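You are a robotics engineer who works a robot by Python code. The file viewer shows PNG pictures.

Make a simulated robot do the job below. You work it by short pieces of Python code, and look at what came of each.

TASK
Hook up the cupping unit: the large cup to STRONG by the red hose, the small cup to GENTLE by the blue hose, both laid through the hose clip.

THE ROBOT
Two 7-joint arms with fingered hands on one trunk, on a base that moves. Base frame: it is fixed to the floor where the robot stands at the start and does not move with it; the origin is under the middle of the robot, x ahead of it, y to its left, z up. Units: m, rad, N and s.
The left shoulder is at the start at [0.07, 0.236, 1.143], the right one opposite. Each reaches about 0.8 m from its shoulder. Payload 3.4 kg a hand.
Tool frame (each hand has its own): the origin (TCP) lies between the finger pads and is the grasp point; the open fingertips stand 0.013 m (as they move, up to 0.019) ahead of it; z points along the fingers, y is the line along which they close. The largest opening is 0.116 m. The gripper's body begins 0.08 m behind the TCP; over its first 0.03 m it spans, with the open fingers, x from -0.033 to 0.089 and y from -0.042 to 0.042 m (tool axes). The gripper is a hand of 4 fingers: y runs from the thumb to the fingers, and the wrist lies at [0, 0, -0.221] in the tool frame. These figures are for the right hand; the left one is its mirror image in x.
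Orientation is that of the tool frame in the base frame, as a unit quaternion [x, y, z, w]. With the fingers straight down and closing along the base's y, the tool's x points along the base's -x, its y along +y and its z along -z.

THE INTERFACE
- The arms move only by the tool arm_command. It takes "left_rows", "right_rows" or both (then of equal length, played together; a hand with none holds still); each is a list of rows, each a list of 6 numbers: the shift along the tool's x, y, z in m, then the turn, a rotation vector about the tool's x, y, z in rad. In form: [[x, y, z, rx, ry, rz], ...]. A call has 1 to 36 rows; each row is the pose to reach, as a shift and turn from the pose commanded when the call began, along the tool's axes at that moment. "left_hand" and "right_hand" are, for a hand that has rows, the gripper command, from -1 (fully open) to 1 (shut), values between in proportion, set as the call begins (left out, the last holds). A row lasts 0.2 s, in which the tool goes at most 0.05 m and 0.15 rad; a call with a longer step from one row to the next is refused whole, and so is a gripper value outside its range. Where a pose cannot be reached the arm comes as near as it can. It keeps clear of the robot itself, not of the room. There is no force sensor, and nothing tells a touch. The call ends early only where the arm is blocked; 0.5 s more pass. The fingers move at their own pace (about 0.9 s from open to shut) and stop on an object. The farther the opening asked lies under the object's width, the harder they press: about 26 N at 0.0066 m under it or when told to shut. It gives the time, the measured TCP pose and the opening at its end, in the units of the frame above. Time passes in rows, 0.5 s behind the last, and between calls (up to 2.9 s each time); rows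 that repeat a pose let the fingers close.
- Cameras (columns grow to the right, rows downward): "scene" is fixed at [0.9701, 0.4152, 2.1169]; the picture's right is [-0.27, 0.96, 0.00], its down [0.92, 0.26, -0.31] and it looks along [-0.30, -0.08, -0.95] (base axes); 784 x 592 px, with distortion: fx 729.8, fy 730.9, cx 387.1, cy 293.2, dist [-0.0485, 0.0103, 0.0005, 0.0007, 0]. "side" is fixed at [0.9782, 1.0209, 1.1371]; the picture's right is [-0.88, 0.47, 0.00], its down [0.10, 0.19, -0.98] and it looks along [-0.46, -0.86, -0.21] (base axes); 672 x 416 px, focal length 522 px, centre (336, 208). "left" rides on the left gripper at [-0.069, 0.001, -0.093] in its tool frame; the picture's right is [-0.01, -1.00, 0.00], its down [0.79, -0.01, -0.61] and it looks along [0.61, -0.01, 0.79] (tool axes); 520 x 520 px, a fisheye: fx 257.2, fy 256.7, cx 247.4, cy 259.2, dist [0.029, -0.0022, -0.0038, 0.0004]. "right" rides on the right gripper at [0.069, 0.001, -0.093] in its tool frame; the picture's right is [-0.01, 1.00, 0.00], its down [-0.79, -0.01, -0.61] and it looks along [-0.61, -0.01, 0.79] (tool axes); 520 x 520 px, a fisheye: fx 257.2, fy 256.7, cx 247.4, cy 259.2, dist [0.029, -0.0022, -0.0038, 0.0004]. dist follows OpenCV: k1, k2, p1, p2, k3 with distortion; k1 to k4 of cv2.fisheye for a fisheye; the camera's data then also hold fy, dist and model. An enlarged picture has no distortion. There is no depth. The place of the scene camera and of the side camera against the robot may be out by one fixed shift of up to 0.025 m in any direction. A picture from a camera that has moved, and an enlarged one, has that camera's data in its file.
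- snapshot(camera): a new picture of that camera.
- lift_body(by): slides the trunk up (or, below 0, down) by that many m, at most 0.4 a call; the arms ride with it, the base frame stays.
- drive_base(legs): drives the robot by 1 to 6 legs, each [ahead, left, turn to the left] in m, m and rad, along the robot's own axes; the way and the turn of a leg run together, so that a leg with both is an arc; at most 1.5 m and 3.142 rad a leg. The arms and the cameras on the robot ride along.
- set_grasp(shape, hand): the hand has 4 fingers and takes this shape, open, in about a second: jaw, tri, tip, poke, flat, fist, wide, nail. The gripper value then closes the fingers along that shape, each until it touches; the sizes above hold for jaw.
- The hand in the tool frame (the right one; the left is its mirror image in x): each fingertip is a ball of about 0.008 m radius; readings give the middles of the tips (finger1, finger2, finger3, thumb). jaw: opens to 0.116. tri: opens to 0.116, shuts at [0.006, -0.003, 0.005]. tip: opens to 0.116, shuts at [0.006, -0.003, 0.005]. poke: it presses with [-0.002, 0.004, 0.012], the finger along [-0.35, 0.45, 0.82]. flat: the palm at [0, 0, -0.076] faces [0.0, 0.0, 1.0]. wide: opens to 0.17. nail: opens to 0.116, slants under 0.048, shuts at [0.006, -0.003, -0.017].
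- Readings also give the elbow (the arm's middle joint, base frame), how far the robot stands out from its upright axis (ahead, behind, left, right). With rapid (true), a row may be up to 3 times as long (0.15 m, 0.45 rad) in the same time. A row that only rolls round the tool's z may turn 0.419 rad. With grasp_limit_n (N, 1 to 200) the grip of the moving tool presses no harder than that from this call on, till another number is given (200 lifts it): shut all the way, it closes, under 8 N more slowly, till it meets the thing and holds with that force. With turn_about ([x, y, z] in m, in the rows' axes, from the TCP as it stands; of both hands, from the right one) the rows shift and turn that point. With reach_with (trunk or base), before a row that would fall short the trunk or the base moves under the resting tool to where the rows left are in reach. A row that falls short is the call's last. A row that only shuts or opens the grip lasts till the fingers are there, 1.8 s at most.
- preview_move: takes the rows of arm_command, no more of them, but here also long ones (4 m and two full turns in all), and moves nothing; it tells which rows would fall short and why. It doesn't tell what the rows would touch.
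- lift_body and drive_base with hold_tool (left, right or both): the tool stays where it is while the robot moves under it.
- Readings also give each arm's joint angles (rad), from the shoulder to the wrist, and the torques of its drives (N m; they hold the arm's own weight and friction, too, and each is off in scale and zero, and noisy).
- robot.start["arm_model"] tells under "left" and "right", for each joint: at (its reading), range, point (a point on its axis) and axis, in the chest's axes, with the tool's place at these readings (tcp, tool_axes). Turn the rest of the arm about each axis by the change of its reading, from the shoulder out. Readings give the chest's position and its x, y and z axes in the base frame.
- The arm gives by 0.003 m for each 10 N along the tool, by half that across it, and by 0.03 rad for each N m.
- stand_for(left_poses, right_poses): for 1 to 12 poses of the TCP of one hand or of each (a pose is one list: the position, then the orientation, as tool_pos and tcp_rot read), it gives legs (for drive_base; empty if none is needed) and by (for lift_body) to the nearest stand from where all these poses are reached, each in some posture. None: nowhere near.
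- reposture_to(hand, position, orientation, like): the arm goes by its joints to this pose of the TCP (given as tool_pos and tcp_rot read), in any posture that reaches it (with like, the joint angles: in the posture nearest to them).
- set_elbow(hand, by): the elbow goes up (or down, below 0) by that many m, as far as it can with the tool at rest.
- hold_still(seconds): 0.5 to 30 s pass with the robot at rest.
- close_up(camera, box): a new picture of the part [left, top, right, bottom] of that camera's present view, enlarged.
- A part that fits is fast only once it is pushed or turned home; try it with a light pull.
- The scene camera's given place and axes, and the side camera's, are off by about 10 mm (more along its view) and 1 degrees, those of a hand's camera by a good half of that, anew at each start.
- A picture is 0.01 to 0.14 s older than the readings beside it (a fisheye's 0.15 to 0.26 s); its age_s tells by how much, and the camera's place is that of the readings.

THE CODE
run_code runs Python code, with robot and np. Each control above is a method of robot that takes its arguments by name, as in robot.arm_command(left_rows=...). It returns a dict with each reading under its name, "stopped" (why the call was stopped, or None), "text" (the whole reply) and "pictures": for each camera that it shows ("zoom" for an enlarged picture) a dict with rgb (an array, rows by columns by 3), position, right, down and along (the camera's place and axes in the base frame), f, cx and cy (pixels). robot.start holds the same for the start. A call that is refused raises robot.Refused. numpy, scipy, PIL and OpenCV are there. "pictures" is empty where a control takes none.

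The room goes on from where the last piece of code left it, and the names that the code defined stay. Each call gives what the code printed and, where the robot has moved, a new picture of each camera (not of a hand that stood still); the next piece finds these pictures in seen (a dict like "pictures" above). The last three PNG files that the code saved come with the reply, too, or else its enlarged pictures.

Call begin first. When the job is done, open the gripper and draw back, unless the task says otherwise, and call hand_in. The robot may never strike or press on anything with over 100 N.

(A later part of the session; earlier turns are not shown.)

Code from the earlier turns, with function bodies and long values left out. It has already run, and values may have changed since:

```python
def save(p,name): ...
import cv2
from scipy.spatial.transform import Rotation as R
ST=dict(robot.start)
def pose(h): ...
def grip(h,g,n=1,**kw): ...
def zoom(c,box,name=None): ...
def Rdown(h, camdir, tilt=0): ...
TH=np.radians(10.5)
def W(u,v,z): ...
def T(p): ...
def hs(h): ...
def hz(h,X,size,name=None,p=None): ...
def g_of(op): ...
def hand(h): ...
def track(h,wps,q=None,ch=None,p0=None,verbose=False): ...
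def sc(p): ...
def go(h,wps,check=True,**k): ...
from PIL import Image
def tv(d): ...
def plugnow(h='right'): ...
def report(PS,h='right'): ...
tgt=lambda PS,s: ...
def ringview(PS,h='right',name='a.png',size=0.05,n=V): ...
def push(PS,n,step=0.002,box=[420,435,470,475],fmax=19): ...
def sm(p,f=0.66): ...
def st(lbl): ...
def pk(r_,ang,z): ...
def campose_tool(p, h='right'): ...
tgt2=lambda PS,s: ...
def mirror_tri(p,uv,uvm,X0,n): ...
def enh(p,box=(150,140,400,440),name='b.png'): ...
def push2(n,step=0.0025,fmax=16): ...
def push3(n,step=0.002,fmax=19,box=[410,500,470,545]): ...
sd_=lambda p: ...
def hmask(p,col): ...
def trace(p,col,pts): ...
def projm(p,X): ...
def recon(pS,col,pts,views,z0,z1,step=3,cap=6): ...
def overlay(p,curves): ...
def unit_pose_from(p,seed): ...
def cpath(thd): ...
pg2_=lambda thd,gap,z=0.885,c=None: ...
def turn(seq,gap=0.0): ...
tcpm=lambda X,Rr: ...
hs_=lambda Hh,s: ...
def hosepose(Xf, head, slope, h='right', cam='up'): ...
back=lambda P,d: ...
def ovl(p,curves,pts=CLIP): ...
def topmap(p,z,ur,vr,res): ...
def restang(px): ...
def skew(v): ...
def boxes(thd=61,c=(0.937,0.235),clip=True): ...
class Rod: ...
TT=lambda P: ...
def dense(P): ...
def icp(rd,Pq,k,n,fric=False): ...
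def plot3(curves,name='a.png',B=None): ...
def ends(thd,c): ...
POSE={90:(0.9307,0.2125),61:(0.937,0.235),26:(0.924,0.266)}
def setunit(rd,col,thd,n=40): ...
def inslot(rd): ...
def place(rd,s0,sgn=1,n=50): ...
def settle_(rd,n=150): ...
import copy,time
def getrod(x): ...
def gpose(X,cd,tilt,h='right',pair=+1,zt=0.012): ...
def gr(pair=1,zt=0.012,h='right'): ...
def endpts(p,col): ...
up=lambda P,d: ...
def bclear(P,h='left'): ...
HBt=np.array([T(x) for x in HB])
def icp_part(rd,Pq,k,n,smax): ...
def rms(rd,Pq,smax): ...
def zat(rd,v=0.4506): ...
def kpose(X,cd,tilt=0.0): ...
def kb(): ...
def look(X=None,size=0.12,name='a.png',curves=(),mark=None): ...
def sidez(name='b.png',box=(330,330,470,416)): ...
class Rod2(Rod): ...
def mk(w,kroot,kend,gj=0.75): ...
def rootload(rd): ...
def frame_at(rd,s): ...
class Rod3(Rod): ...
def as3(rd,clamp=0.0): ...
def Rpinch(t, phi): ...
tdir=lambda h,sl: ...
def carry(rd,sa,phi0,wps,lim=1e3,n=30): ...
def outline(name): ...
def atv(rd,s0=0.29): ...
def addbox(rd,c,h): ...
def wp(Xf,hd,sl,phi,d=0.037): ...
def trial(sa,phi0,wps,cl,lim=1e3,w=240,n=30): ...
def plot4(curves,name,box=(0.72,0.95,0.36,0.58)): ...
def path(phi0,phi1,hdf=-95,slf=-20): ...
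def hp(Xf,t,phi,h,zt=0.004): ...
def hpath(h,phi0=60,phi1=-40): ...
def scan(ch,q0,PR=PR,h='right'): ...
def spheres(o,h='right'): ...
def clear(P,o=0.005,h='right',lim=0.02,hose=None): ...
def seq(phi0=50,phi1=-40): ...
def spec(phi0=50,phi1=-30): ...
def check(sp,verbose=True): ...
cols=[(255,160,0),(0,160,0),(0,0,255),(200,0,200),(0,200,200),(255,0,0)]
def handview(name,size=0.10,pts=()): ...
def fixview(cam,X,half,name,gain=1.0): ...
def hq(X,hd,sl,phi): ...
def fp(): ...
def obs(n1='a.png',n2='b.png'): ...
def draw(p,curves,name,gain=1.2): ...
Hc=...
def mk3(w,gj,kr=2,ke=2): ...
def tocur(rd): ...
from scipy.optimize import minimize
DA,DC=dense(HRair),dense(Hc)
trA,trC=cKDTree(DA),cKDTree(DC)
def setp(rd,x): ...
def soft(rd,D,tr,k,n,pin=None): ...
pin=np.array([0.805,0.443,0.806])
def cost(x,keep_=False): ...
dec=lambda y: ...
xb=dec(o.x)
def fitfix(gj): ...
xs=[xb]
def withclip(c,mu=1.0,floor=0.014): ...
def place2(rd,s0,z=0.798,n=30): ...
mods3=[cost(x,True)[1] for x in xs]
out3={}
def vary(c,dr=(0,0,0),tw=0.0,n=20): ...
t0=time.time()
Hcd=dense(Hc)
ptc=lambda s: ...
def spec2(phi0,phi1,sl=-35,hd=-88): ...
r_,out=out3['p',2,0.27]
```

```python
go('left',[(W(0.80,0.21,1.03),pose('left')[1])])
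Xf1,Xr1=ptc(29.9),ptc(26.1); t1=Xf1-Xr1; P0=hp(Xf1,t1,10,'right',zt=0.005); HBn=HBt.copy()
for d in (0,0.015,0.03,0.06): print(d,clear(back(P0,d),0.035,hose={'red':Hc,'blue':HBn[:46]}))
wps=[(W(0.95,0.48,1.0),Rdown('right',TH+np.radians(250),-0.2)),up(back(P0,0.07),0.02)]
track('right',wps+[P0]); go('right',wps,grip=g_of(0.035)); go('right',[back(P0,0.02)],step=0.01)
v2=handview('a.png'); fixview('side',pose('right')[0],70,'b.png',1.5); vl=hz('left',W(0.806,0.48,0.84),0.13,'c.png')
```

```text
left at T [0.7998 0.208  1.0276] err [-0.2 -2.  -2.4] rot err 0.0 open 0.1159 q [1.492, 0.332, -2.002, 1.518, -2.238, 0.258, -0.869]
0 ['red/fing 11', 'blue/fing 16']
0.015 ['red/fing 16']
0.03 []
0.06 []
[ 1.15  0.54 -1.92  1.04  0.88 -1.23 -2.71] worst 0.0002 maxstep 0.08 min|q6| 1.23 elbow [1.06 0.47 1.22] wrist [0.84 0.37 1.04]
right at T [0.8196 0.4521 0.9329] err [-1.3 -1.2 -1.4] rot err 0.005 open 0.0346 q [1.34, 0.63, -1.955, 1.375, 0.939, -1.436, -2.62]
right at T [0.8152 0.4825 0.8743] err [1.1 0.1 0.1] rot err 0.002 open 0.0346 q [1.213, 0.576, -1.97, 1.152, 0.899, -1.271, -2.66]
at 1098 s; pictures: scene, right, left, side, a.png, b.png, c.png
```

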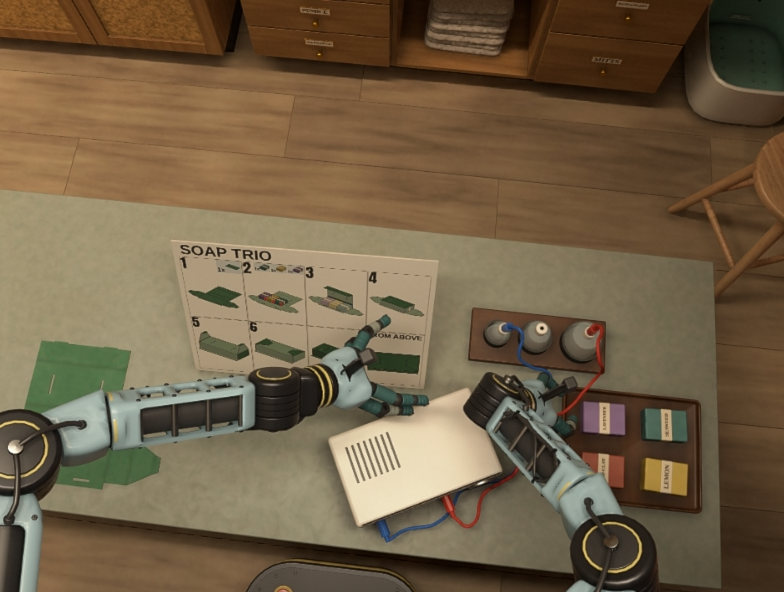

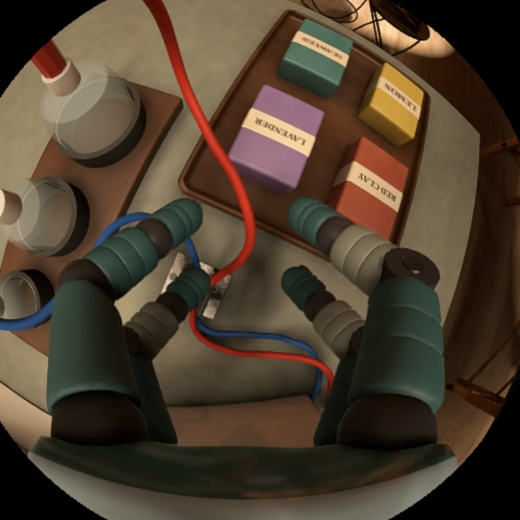

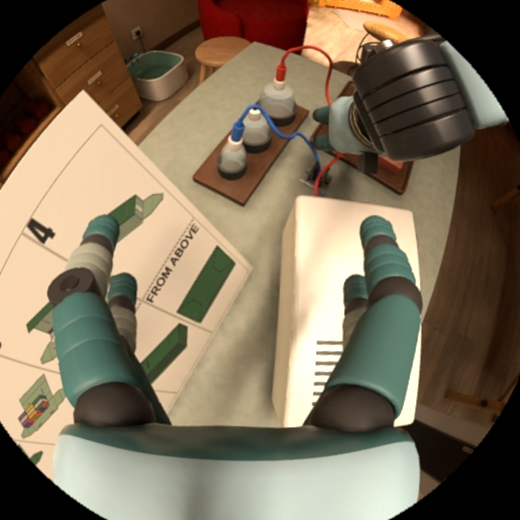

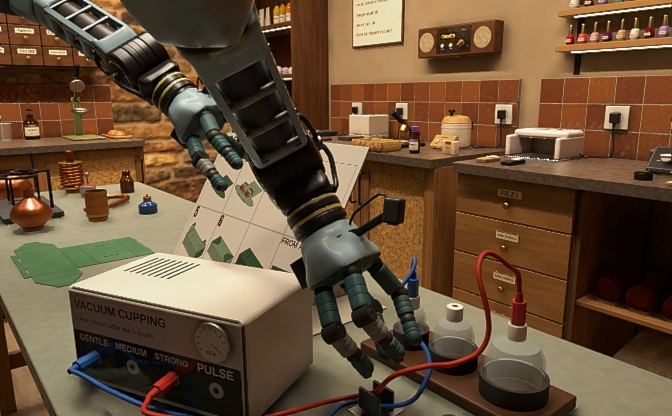

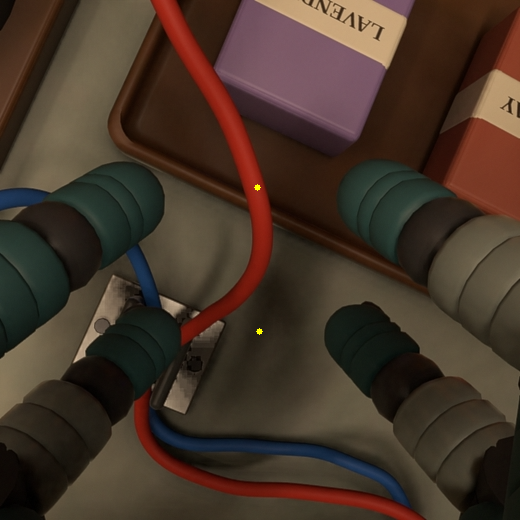

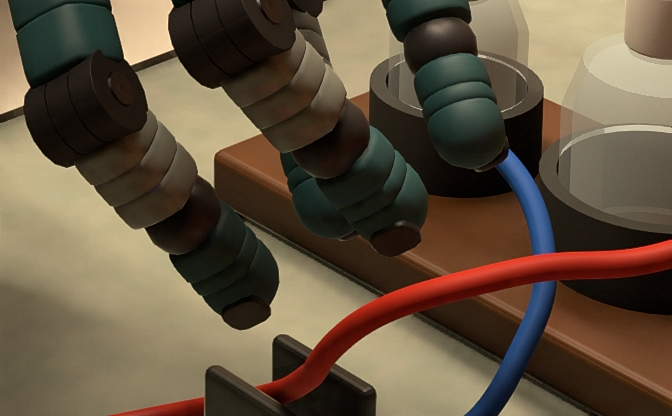

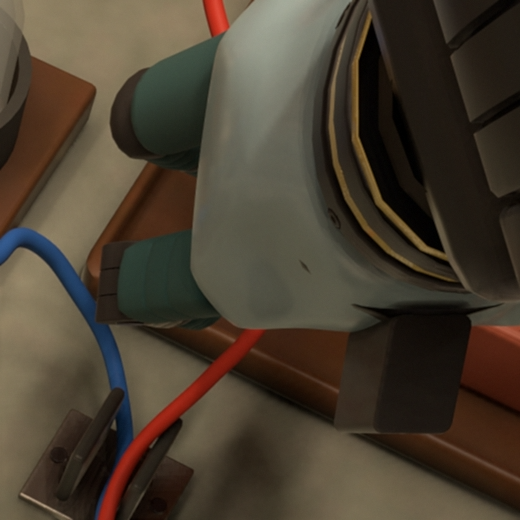

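```python
p,Rr=pose('right'); Pg=(p+Rr.apply([0,-0.001,0.0225]),Rr); print(clear(Pg,0.03))
go('right',[Pg],step=0.005); grip('right',g_of(0.016)); hand('right')
v2=handview('a.png'); fixview('side',pose('right')[0],60,'b.png',1.5)
```

```text
[]
right at T [0.8116 0.4954 0.856 ] err [ 0.3  0.2 -0.1] rot err 0.0 open 0.0346 q [1.166, 0.543, -1.967, 1.037, 0.899, -1.204, -2.695]
right T [0.8116 0.4952 0.8559] open 0.0151 tips [[18.4, 13.8, 4.1], [-19.7, 12.6, 3.2], [-18.7, -14.3, 3.9], [17.8, -15.1, 3.5]] tq [13.47, 1.23, 3.94, -1.07, -0.34, -0.34, -0.07]
at 1101 s; pictures: scene, right, side, a.png, b.png
```

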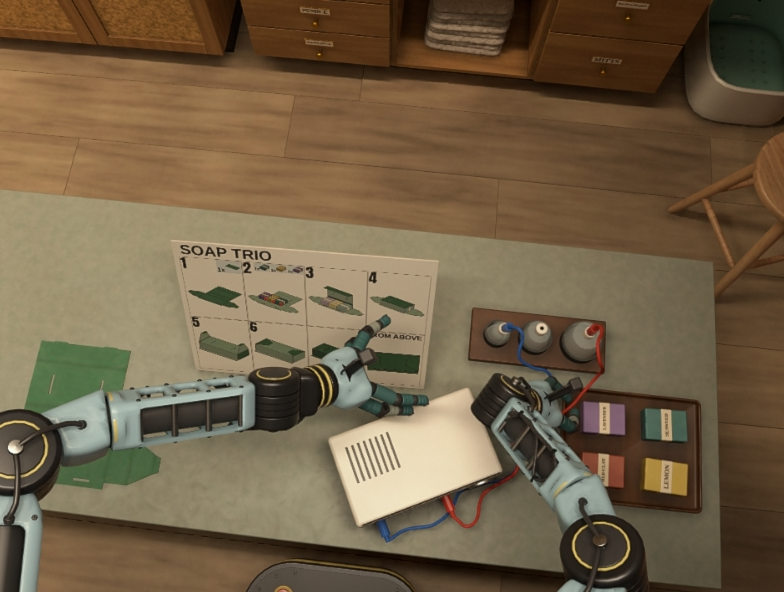

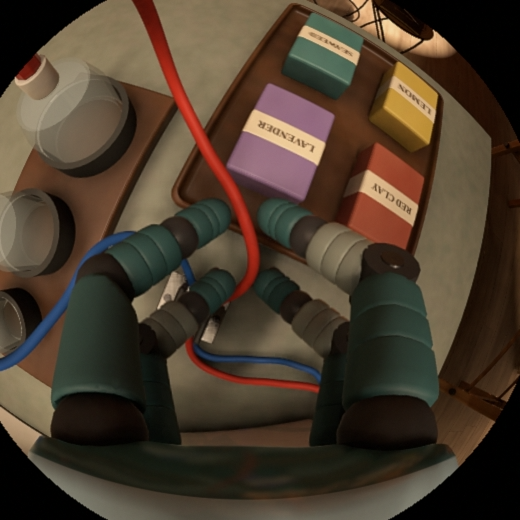

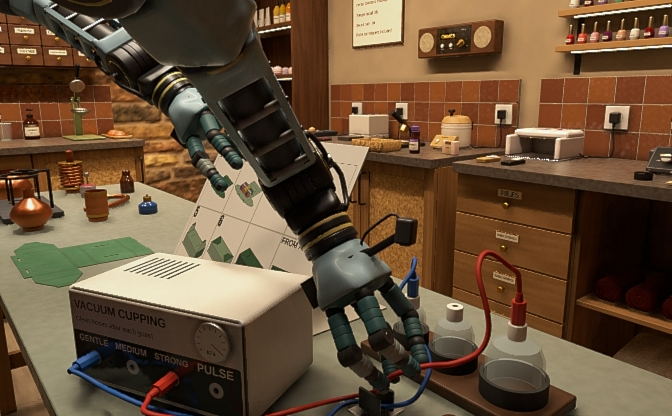

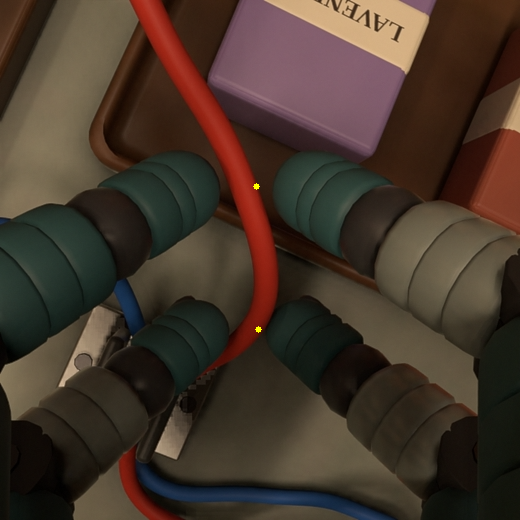

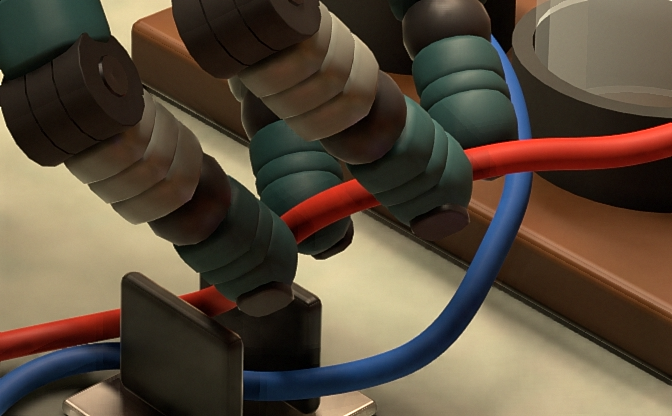

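```python
grip('right',1.0,n=2,grasp_limit_n=6); hand('right'); v2=handview('c.png')
def hq(X,hd,sl,phi):
    p,Rr=hp(X,tdir(hd,sl),phi,'right',zt=0.006); return p-Rr.apply([0,0.001,0]),Rr
def fp():
    p,Rr=pose('right'); return p+Rr.apply([-0.019,0.001,0.006])
print(T(fp()))
go('right',[hq((0.810,0.485,0.822),-75,-35,-8)],step=0.003,rstep=0.05); print(T(fp())); print(clear(pose('right'))); obs()
```

```text
right T [0.8114 0.495  0.856 ] open 0.0002 tips [[19.0, 10.5, 5.8], [-18.9, 9.9, 5.7], [-19.4, -8.9, 5.7], [19.2, -6.8, 5.4]] tq [13.4, 1.45, 3.69, -1.14, -0.28, -0.46, -0.09]
[0.8192 0.4855 0.8403]
right at T [0.806  0.4964 0.8381] err [-0.8 -0.2  0.2] rot err 0.009 open 0.0002 q [1.138, 0.628, -1.984, 1.141, 0.747, -1.04, -2.374]
[0.8093 0.4847 0.8223]
['wallN/fing 14', 'wallF/fing 14', 'soap/fing 20']
at 1104 s; pictures: scene, right, side, c.png, a.png, b.png
```

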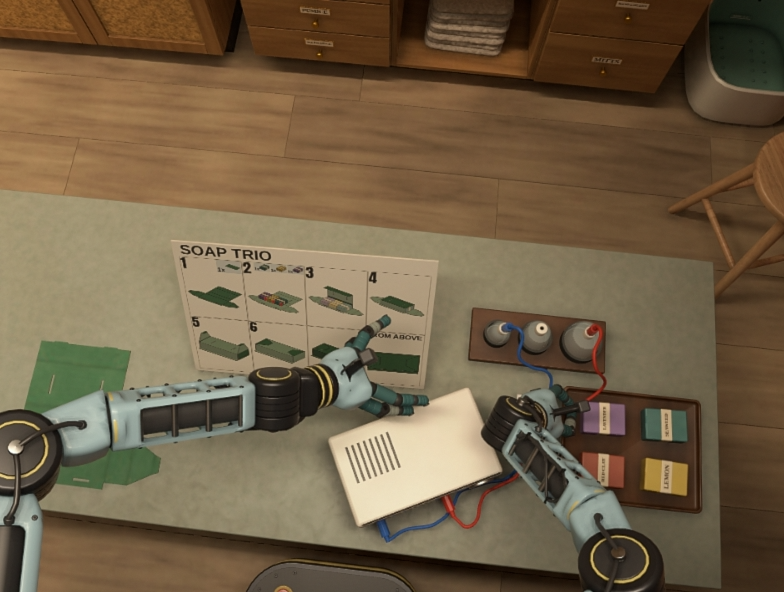

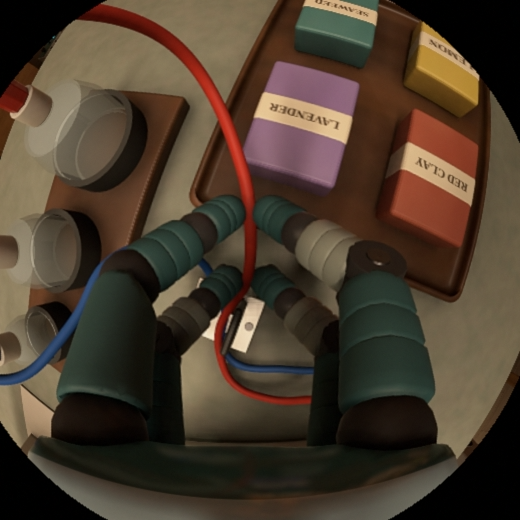

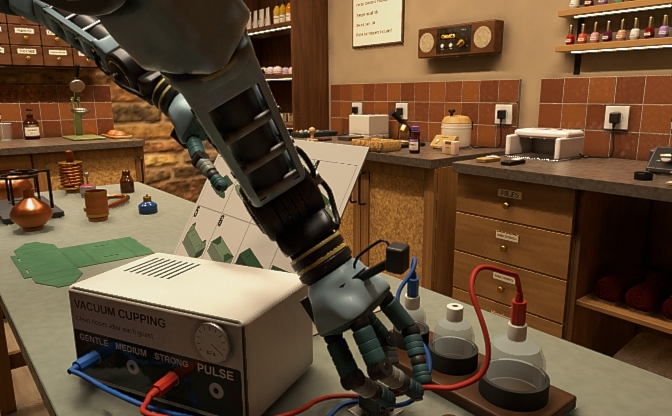

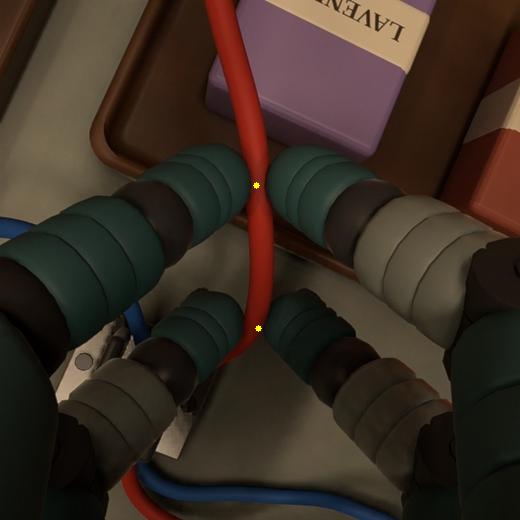

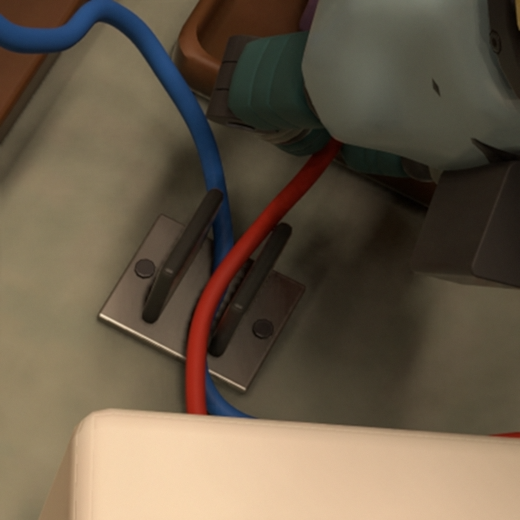

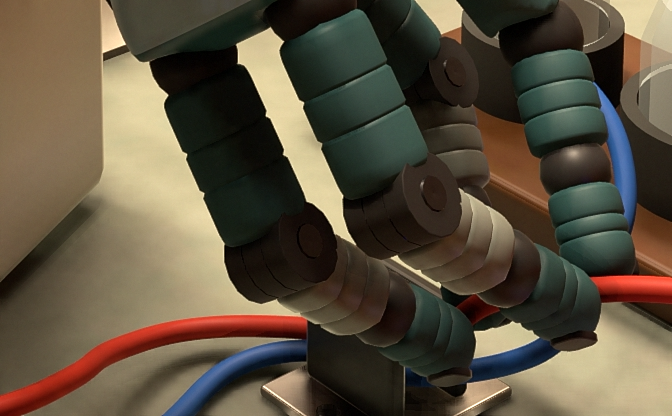

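```python
Pd=hq((0.807,0.486,0.799),-84,-33,-22); print(clear(Pd))
go('right',[Pd],step=0.003,rstep=0.05); print(T(fp())); print(clear(pose('right'))); hand('right'); obs()
vr=hz('right',W(0.803,0.45,0.80),0.11); save(vr,'c.png')
```

```text
['table/fing 8', 'wallN/fing 3', 'wallF/fing 7', 'tray/fing 9', 'soap/fing 4']
right at T [0.8068 0.5005 0.8148] err [-0.2  1.7  0.5] rot err 0.006 open 0.0002 q [1.054, 0.66, -1.983, 1.152, 0.506, -0.92, -2.077]
[0.8067 0.4877 0.7994]
['table/fing 9', 'wallN/fing 5', 'wallF/fing 9', 'tray/fing 8', 'soap/fing 3']
right T [0.8068 0.5005 0.8148] open 0.0002 tips [[19.0, 10.5, 5.8], [-18.9, 9.9, 5.7], [-19.4, -8.9, 5.7], [19.2, -6.8, 5.4]] tq [11.54, 2.47, 3.73, -1.0, -0.31, -0.19, -0.06]
at 1107 s; pictures: scene, right, side, a.png, b.png, c.png
```

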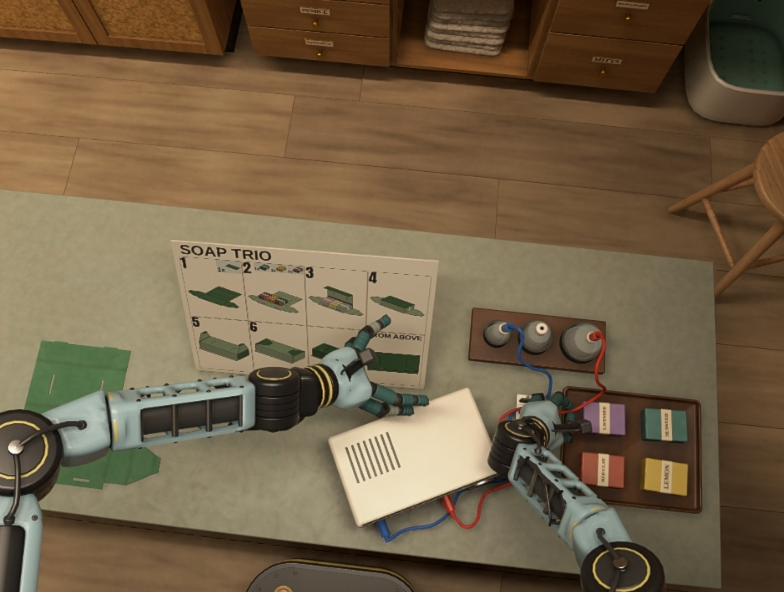

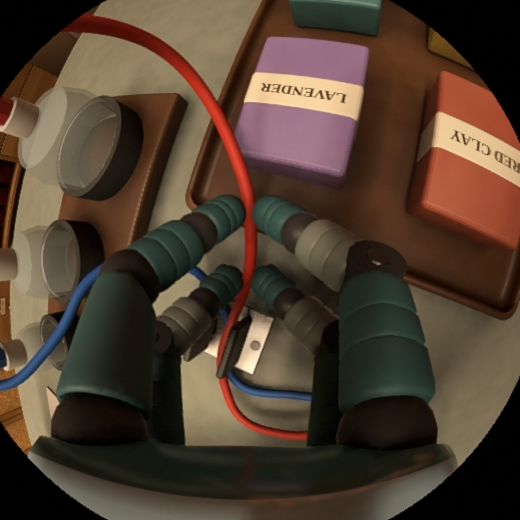

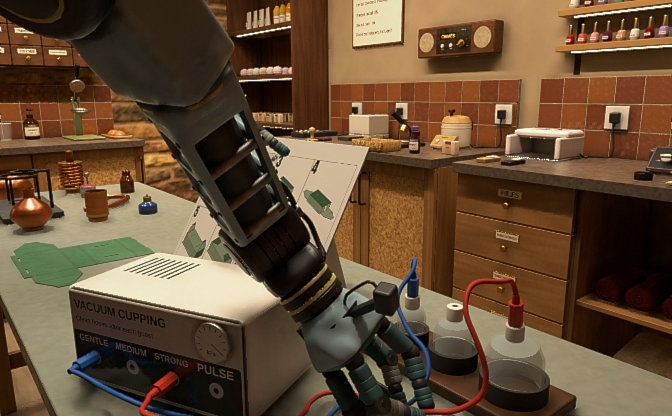

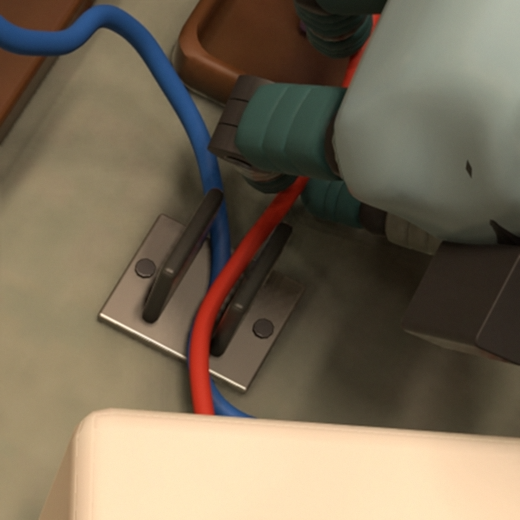

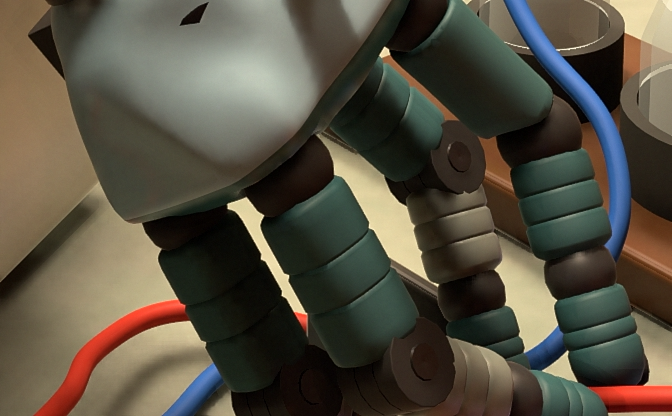

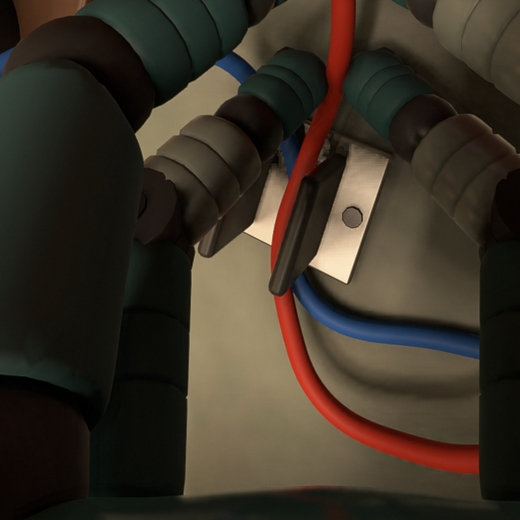

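```python
Pd=hq((0.811,0.489,0.802),-88,-41,-20); print(clear(Pd),clear(Pd,0.016))
go('right',[Pd],step=0.003,rstep=0.03); print(T(fp())); print(clear(pose('right')))
grip('right',1.0,n=4,grasp_limit_n=2); grip('right',1.0,n=5,grasp_limit_n=1); hand('right'); save(hs('right'),'c.png')
grip('right',g_of(0.012),n=5); hand('right'); obs()
```

```text
['table/fing 12', 'wallN/fing 6', 'wallF/fing 7', 'unit/wrist 6', 'tray/fing 8', 'soap/fing 6'] ['table/fing 10', 'wallN/fing 4', 'wallF/fing 10', 'unit/wrist 6', 'tray/fing 6', 'soap/fing 4']
right at T [0.8102 0.4976 0.8175] err [-1.5 -1.9 -1.5] rot err 0.004 open 0.0002 q [1.035, 0.545, -1.984, 1.052, 0.538, -1.096, -2.068]
[0.8096 0.4871 0.8005]
['table/fing 10', 'wallN/fing 3', 'wallF/fing 7', 'unit/wrist 4', 'tray/fing 9', 'soap/fing 7']
right T [0.8102 0.4977 0.8176] open 0.0002 tips [[19.0, 10.5, 5.8], [-19.4, 11.2, 6.2], [-18.6, -8.6, 7.1], [19.0, -7.3, 7.1]] tq [12.29, 1.97, 3.56, -1.12, -0.32, -0.49, -0.1]
right T [0.8102 0.4977 0.8175] open 0.0124 tips [[18.8, 14.2, 4.3], [-19.2, 14.2, 5.0], [-19.0, -14.0, 3.9], [19.8, -13.9, 5.2]] tq [12.44, 1.73, 3.52, -0.92, -0.33, -0.44, -0.08]
at 1112 s; pictures: scene, right, side, c.png, a.png, b.png
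```

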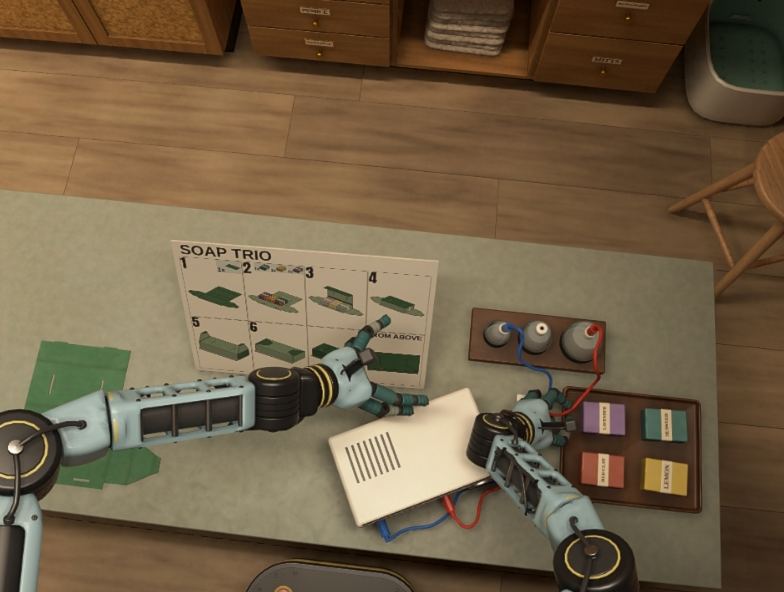

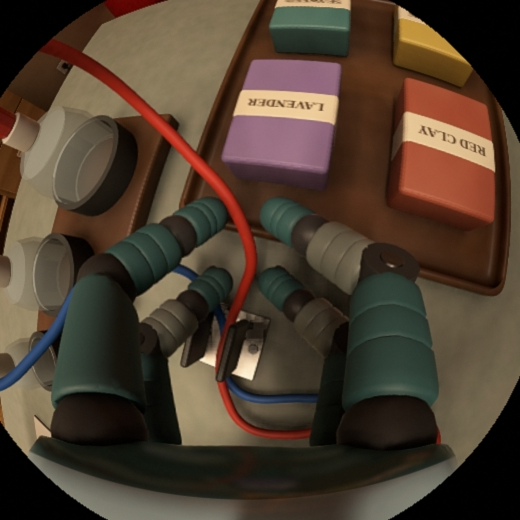

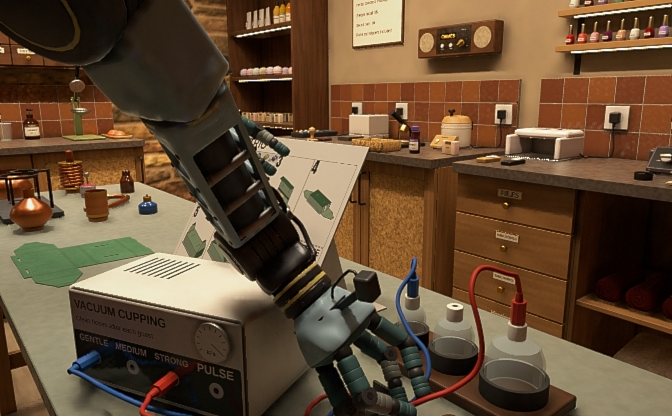

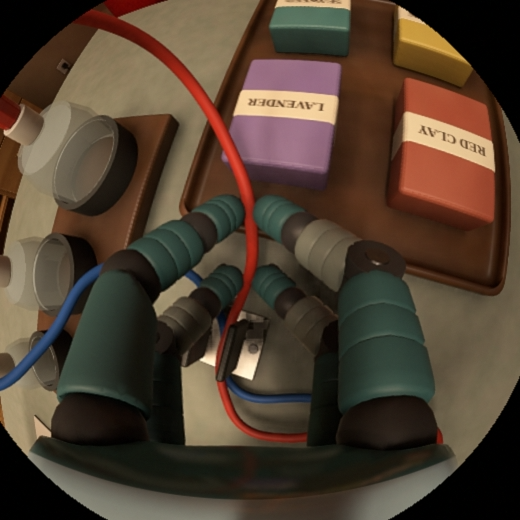

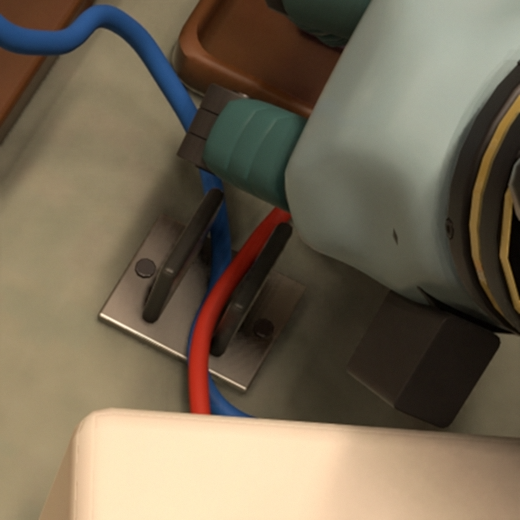

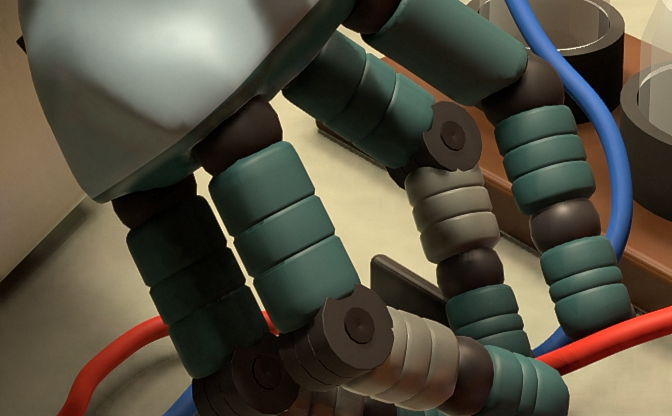

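```python
ims=[]
def rec():
    a=np.asarray(hs('right')['rgb'])[130:440,110:400]; p=sd_(zoom('side',[330,340,490,416])); b=np.clip(np.asarray(p['rgb'])*1.5,0,255).astype('uint8'); b=cv2.resize(b,(500,310)); ims.append(np.c_[a.transpose(2,0,1),b.transpose(2,0,1)].transpose(1,2,0))
def dump(name='a.png'):
    Image.fromarray(np.concatenate(ims[-4:],0).astype('uint8')).save(name)
rec()
p,Rr=pose('right'); yv=Rr.apply([0,1,0])
for o,d in ((0.02,0.003),(0.03,0.007),(0.04,0.011)):
    P=(p+W(0,0,d*0.9),Rr); print(o,clear(P,o)); go('right',[P],step=0.002,grip=g_of(o),hold=3,grasp_limit_n=6); rec()
dump()
```

```text
0.02 ['table/fing 11', 'wallN/fing 3', 'wallF/fing 12', 'unit/wrist 6', 'tray/fing 7', 'soap/fing 6']
right at T [0.8101 0.4979 0.8213] err [-0.1  0.2  1.1] rot err 0.003 open 0.0199 q [1.042, 0.555, -1.984, 1.072, 0.536, -1.105, -2.066]
0.03 ['table/fing 13', 'wallN/fing 6', 'wallF/fing 16', 'unit/wrist 8', 'tray/fing 7', 'soap/fing 5']
right at T [0.8114 0.4988 0.8228] err [ 1.2  1.1 -1. ] rot err 0.0 open 0.0293 q [1.045, 0.562, -1.984, 1.084, 0.534, -1.11, -2.066]
0.04 ['table/fing 16', 'wallN/fing 8', 'unit/wrist 10', 'tray/fing 7', 'soap/fing 6']
right at T [0.8107 0.4955 0.8278] err [ 0.5 -2.2  0.4] rot err 0.0 open 0.0394 q [1.056, 0.569, -1.981, 1.107, 0.536, -1.126, -2.07]
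at 1116 s; pictures: scene, right, side, a.png
```

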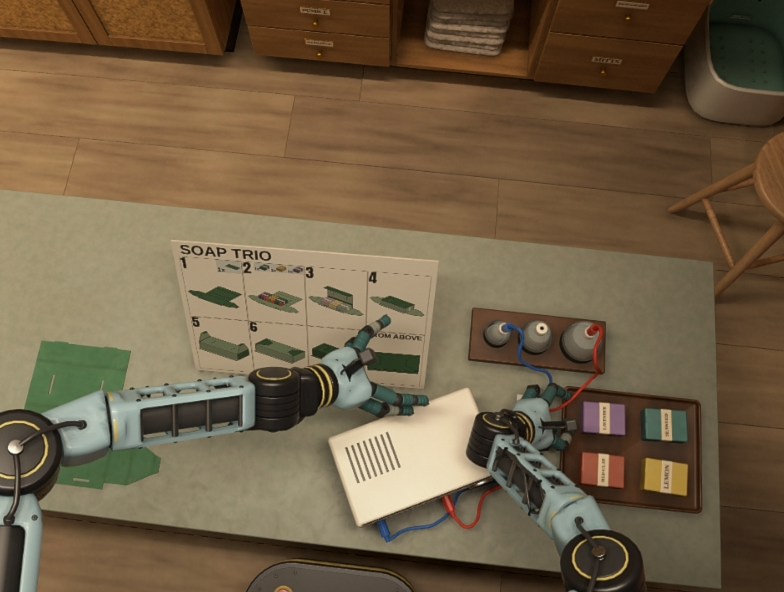

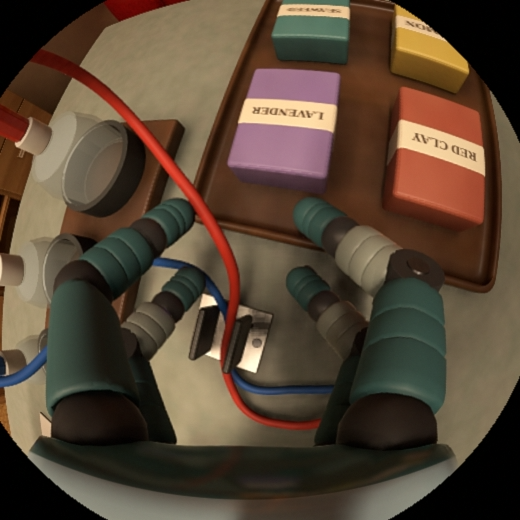

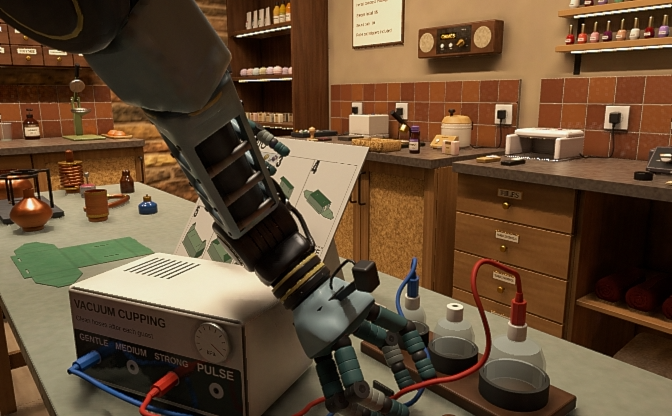

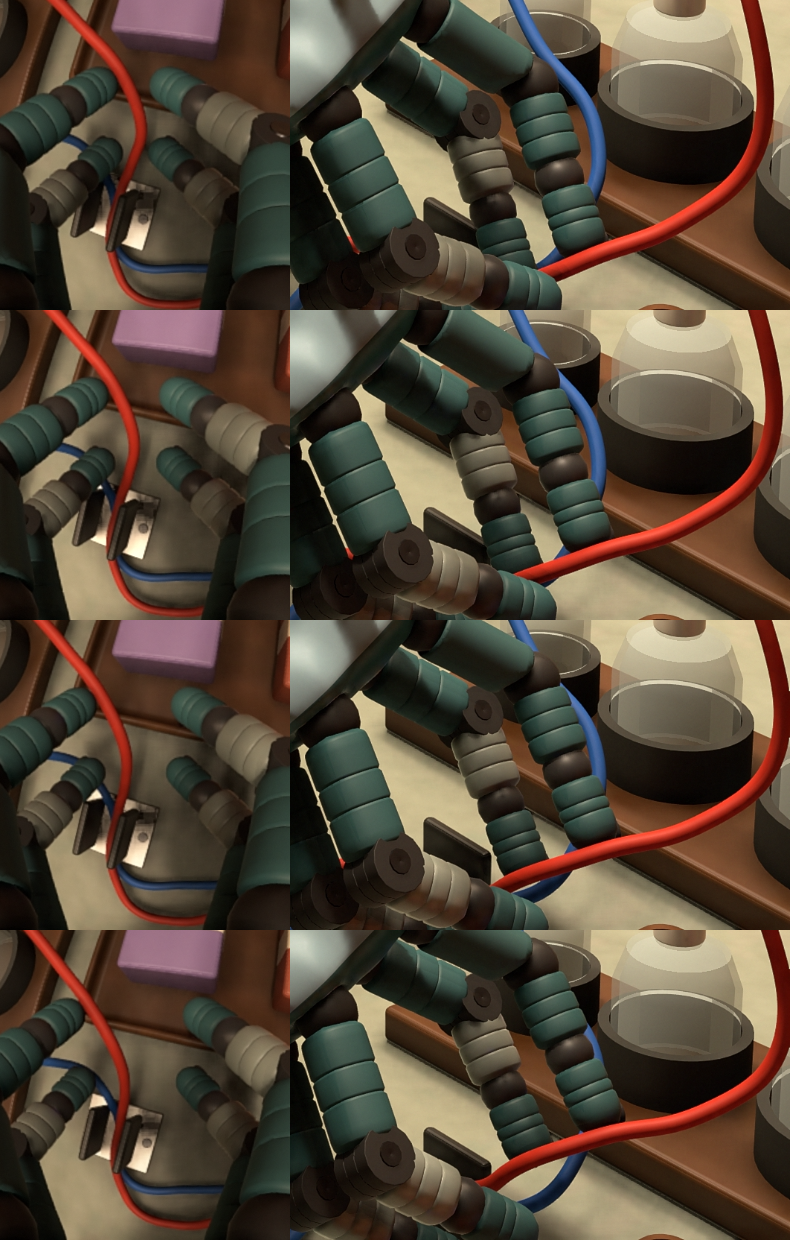

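```python
vr=hz('right',W(0.803,0.47,0.81),0.10); save(ovl(vr,[]),'c.png'); obs()
vs=sd_(zoom('side',[300,250,560,416])); vl=hz('left',W(0.80,0.47,0.82),0.16); vt2=sc(zoom('scene',[440,300,680,520])); vrw=hz('right',W(0.79,0.50,0.83),0.13)
p,Rr=pose('right'); print([T(p+Rr.apply(t)) for t in ST['right_fingertips']])
```

```text
[array([0.8341, 0.5192, 0.8305]), array([0.8355, 0.4907, 0.8045]), array([0.7828, 0.4777, 0.8197]), array([0.7831, 0.5057, 0.8439])]
at 1116 s; pictures: c.png, a.png, b.png
```

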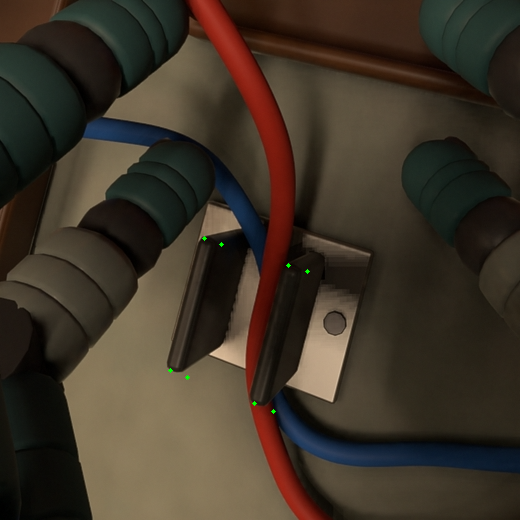

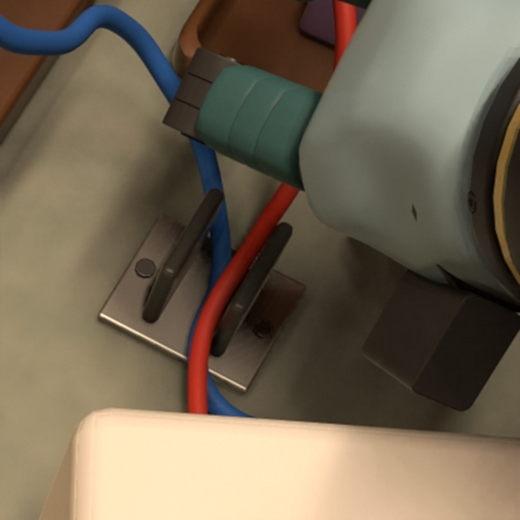

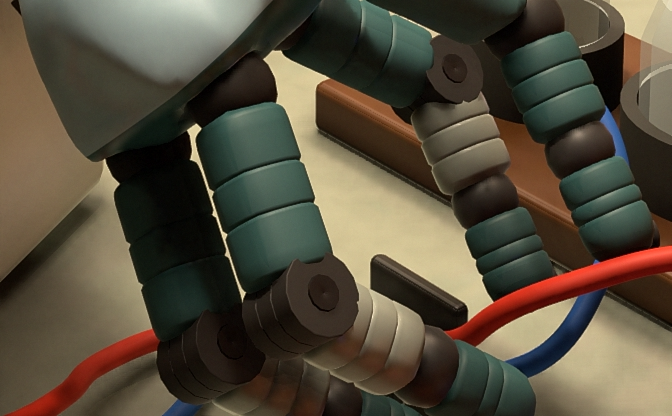

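```python
ims=[]
def rec():
    a=np.asarray(hz('right',W(0.798,0.48,0.815),0.10)['rgb']); a=cv2.resize(np.clip(a*1.4,0,255).astype('uint8'),(310,310)); p=sd_(zoom('side',[340,346,470,416])); b=np.clip(np.asarray(p['rgb'])*1.5,0,255).astype('uint8'); b=cv2.resize(b,(500,310)); ims.append(np.concatenate([a,b],1))
rec(); p,Rr=pose('right')
for d in ((0.003,-0.003,0.004),(0.006,-0.006,0.008),(0.009,-0.009,0.012)):
    P=(p+W(*d),Rr); print(clear(P,0.04)); go('right',[P],step=0.002,hold=2); rec()
dump()
```

```text
['wallN/fing 8', 'wallF/fing 18', 'unit/wrist 8', 'tray/fing 14', 'soap/fing 13']
right at T [0.8134 0.4932 0.8316] err [-0.3  0.8 -0.2] rot err 0.0 open 0.0394 q [1.066, 0.586, -1.983, 1.152, 0.531, -1.15, -2.059]
['wallN/fing 10', 'wallF/fing 17', 'unit/box 5', 'tray/fing 19', 'soap/fing 19']
right at T [0.8161 0.4907 0.8366] err [-0.6  1.2  0.8] rot err 0.0 open 0.0394 q [1.075, 0.597, -1.981, 1.182, 0.529, -1.169, -2.054]
['wallN/fing 14', 'wallF/fing 18', 'unit/box 1']
right at T [0.8194 0.4857 0.8397] err [-0.2 -0.8 -0.1] rot err 0.0 open 0.0394 q [1.08, 0.609, -1.981, 1.222, 0.522, -1.192, -2.042]
at 1120 s; pictures: scene, right, side, a.png
```

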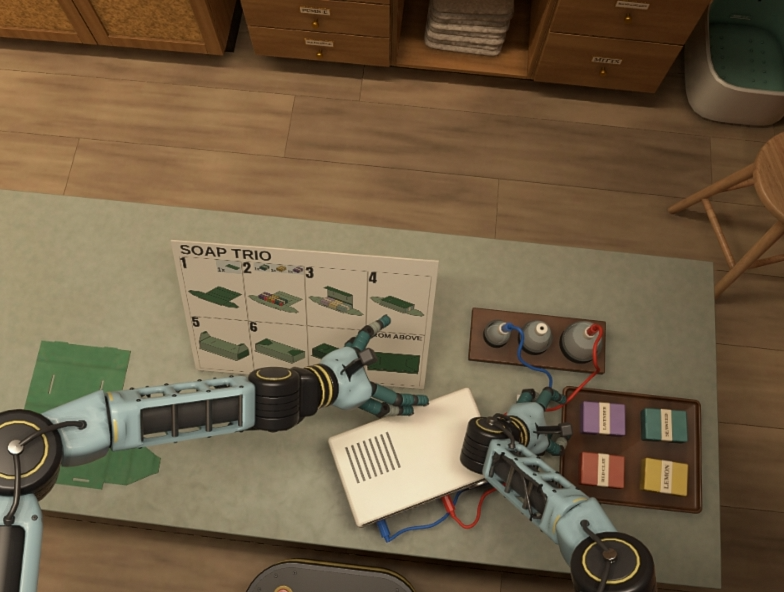

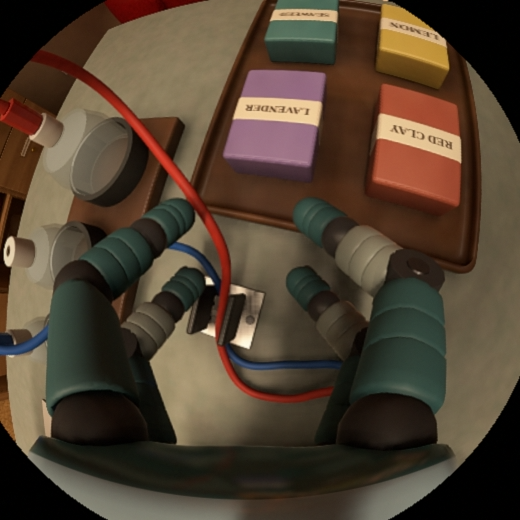

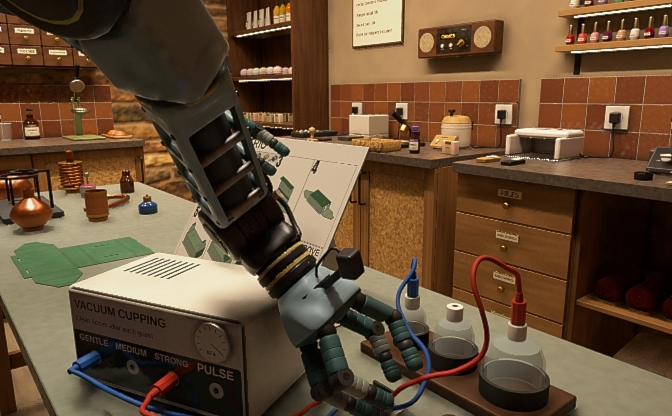

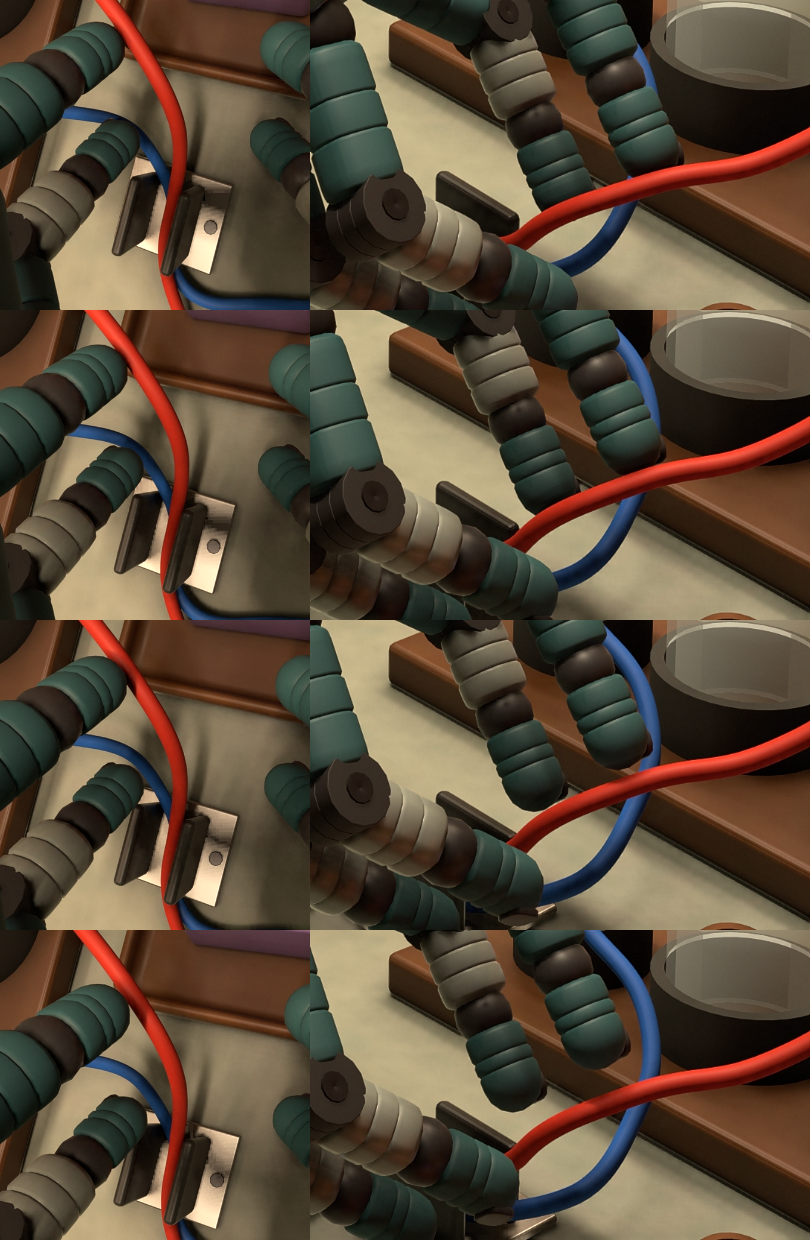

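```python
p,Rr=pose('right'); wps=[(p+W(0,0.003,0.02),Rr),(p+W(0.01,0.005,0.06),Rr),(p+W(0.03,0.0,0.10),Rr)]
for P in wps: print(clear(P,0.04))
go('right',wps,step=0.008); vr1=hz('right',W(0.80,0.46,0.805),0.10,'c.png'); obs()
```

```text
['unit/box 4']
[]
[]
right at T [0.8512 0.4883 0.9415] err [1.8 2.5 1.8] rot err 0.002 open 0.0394 q [1.297, 0.885, -1.984, 1.73, 0.552, -1.431, -2.07]
at 1123 s; pictures: scene, right, side, c.png, a.png, b.png
```

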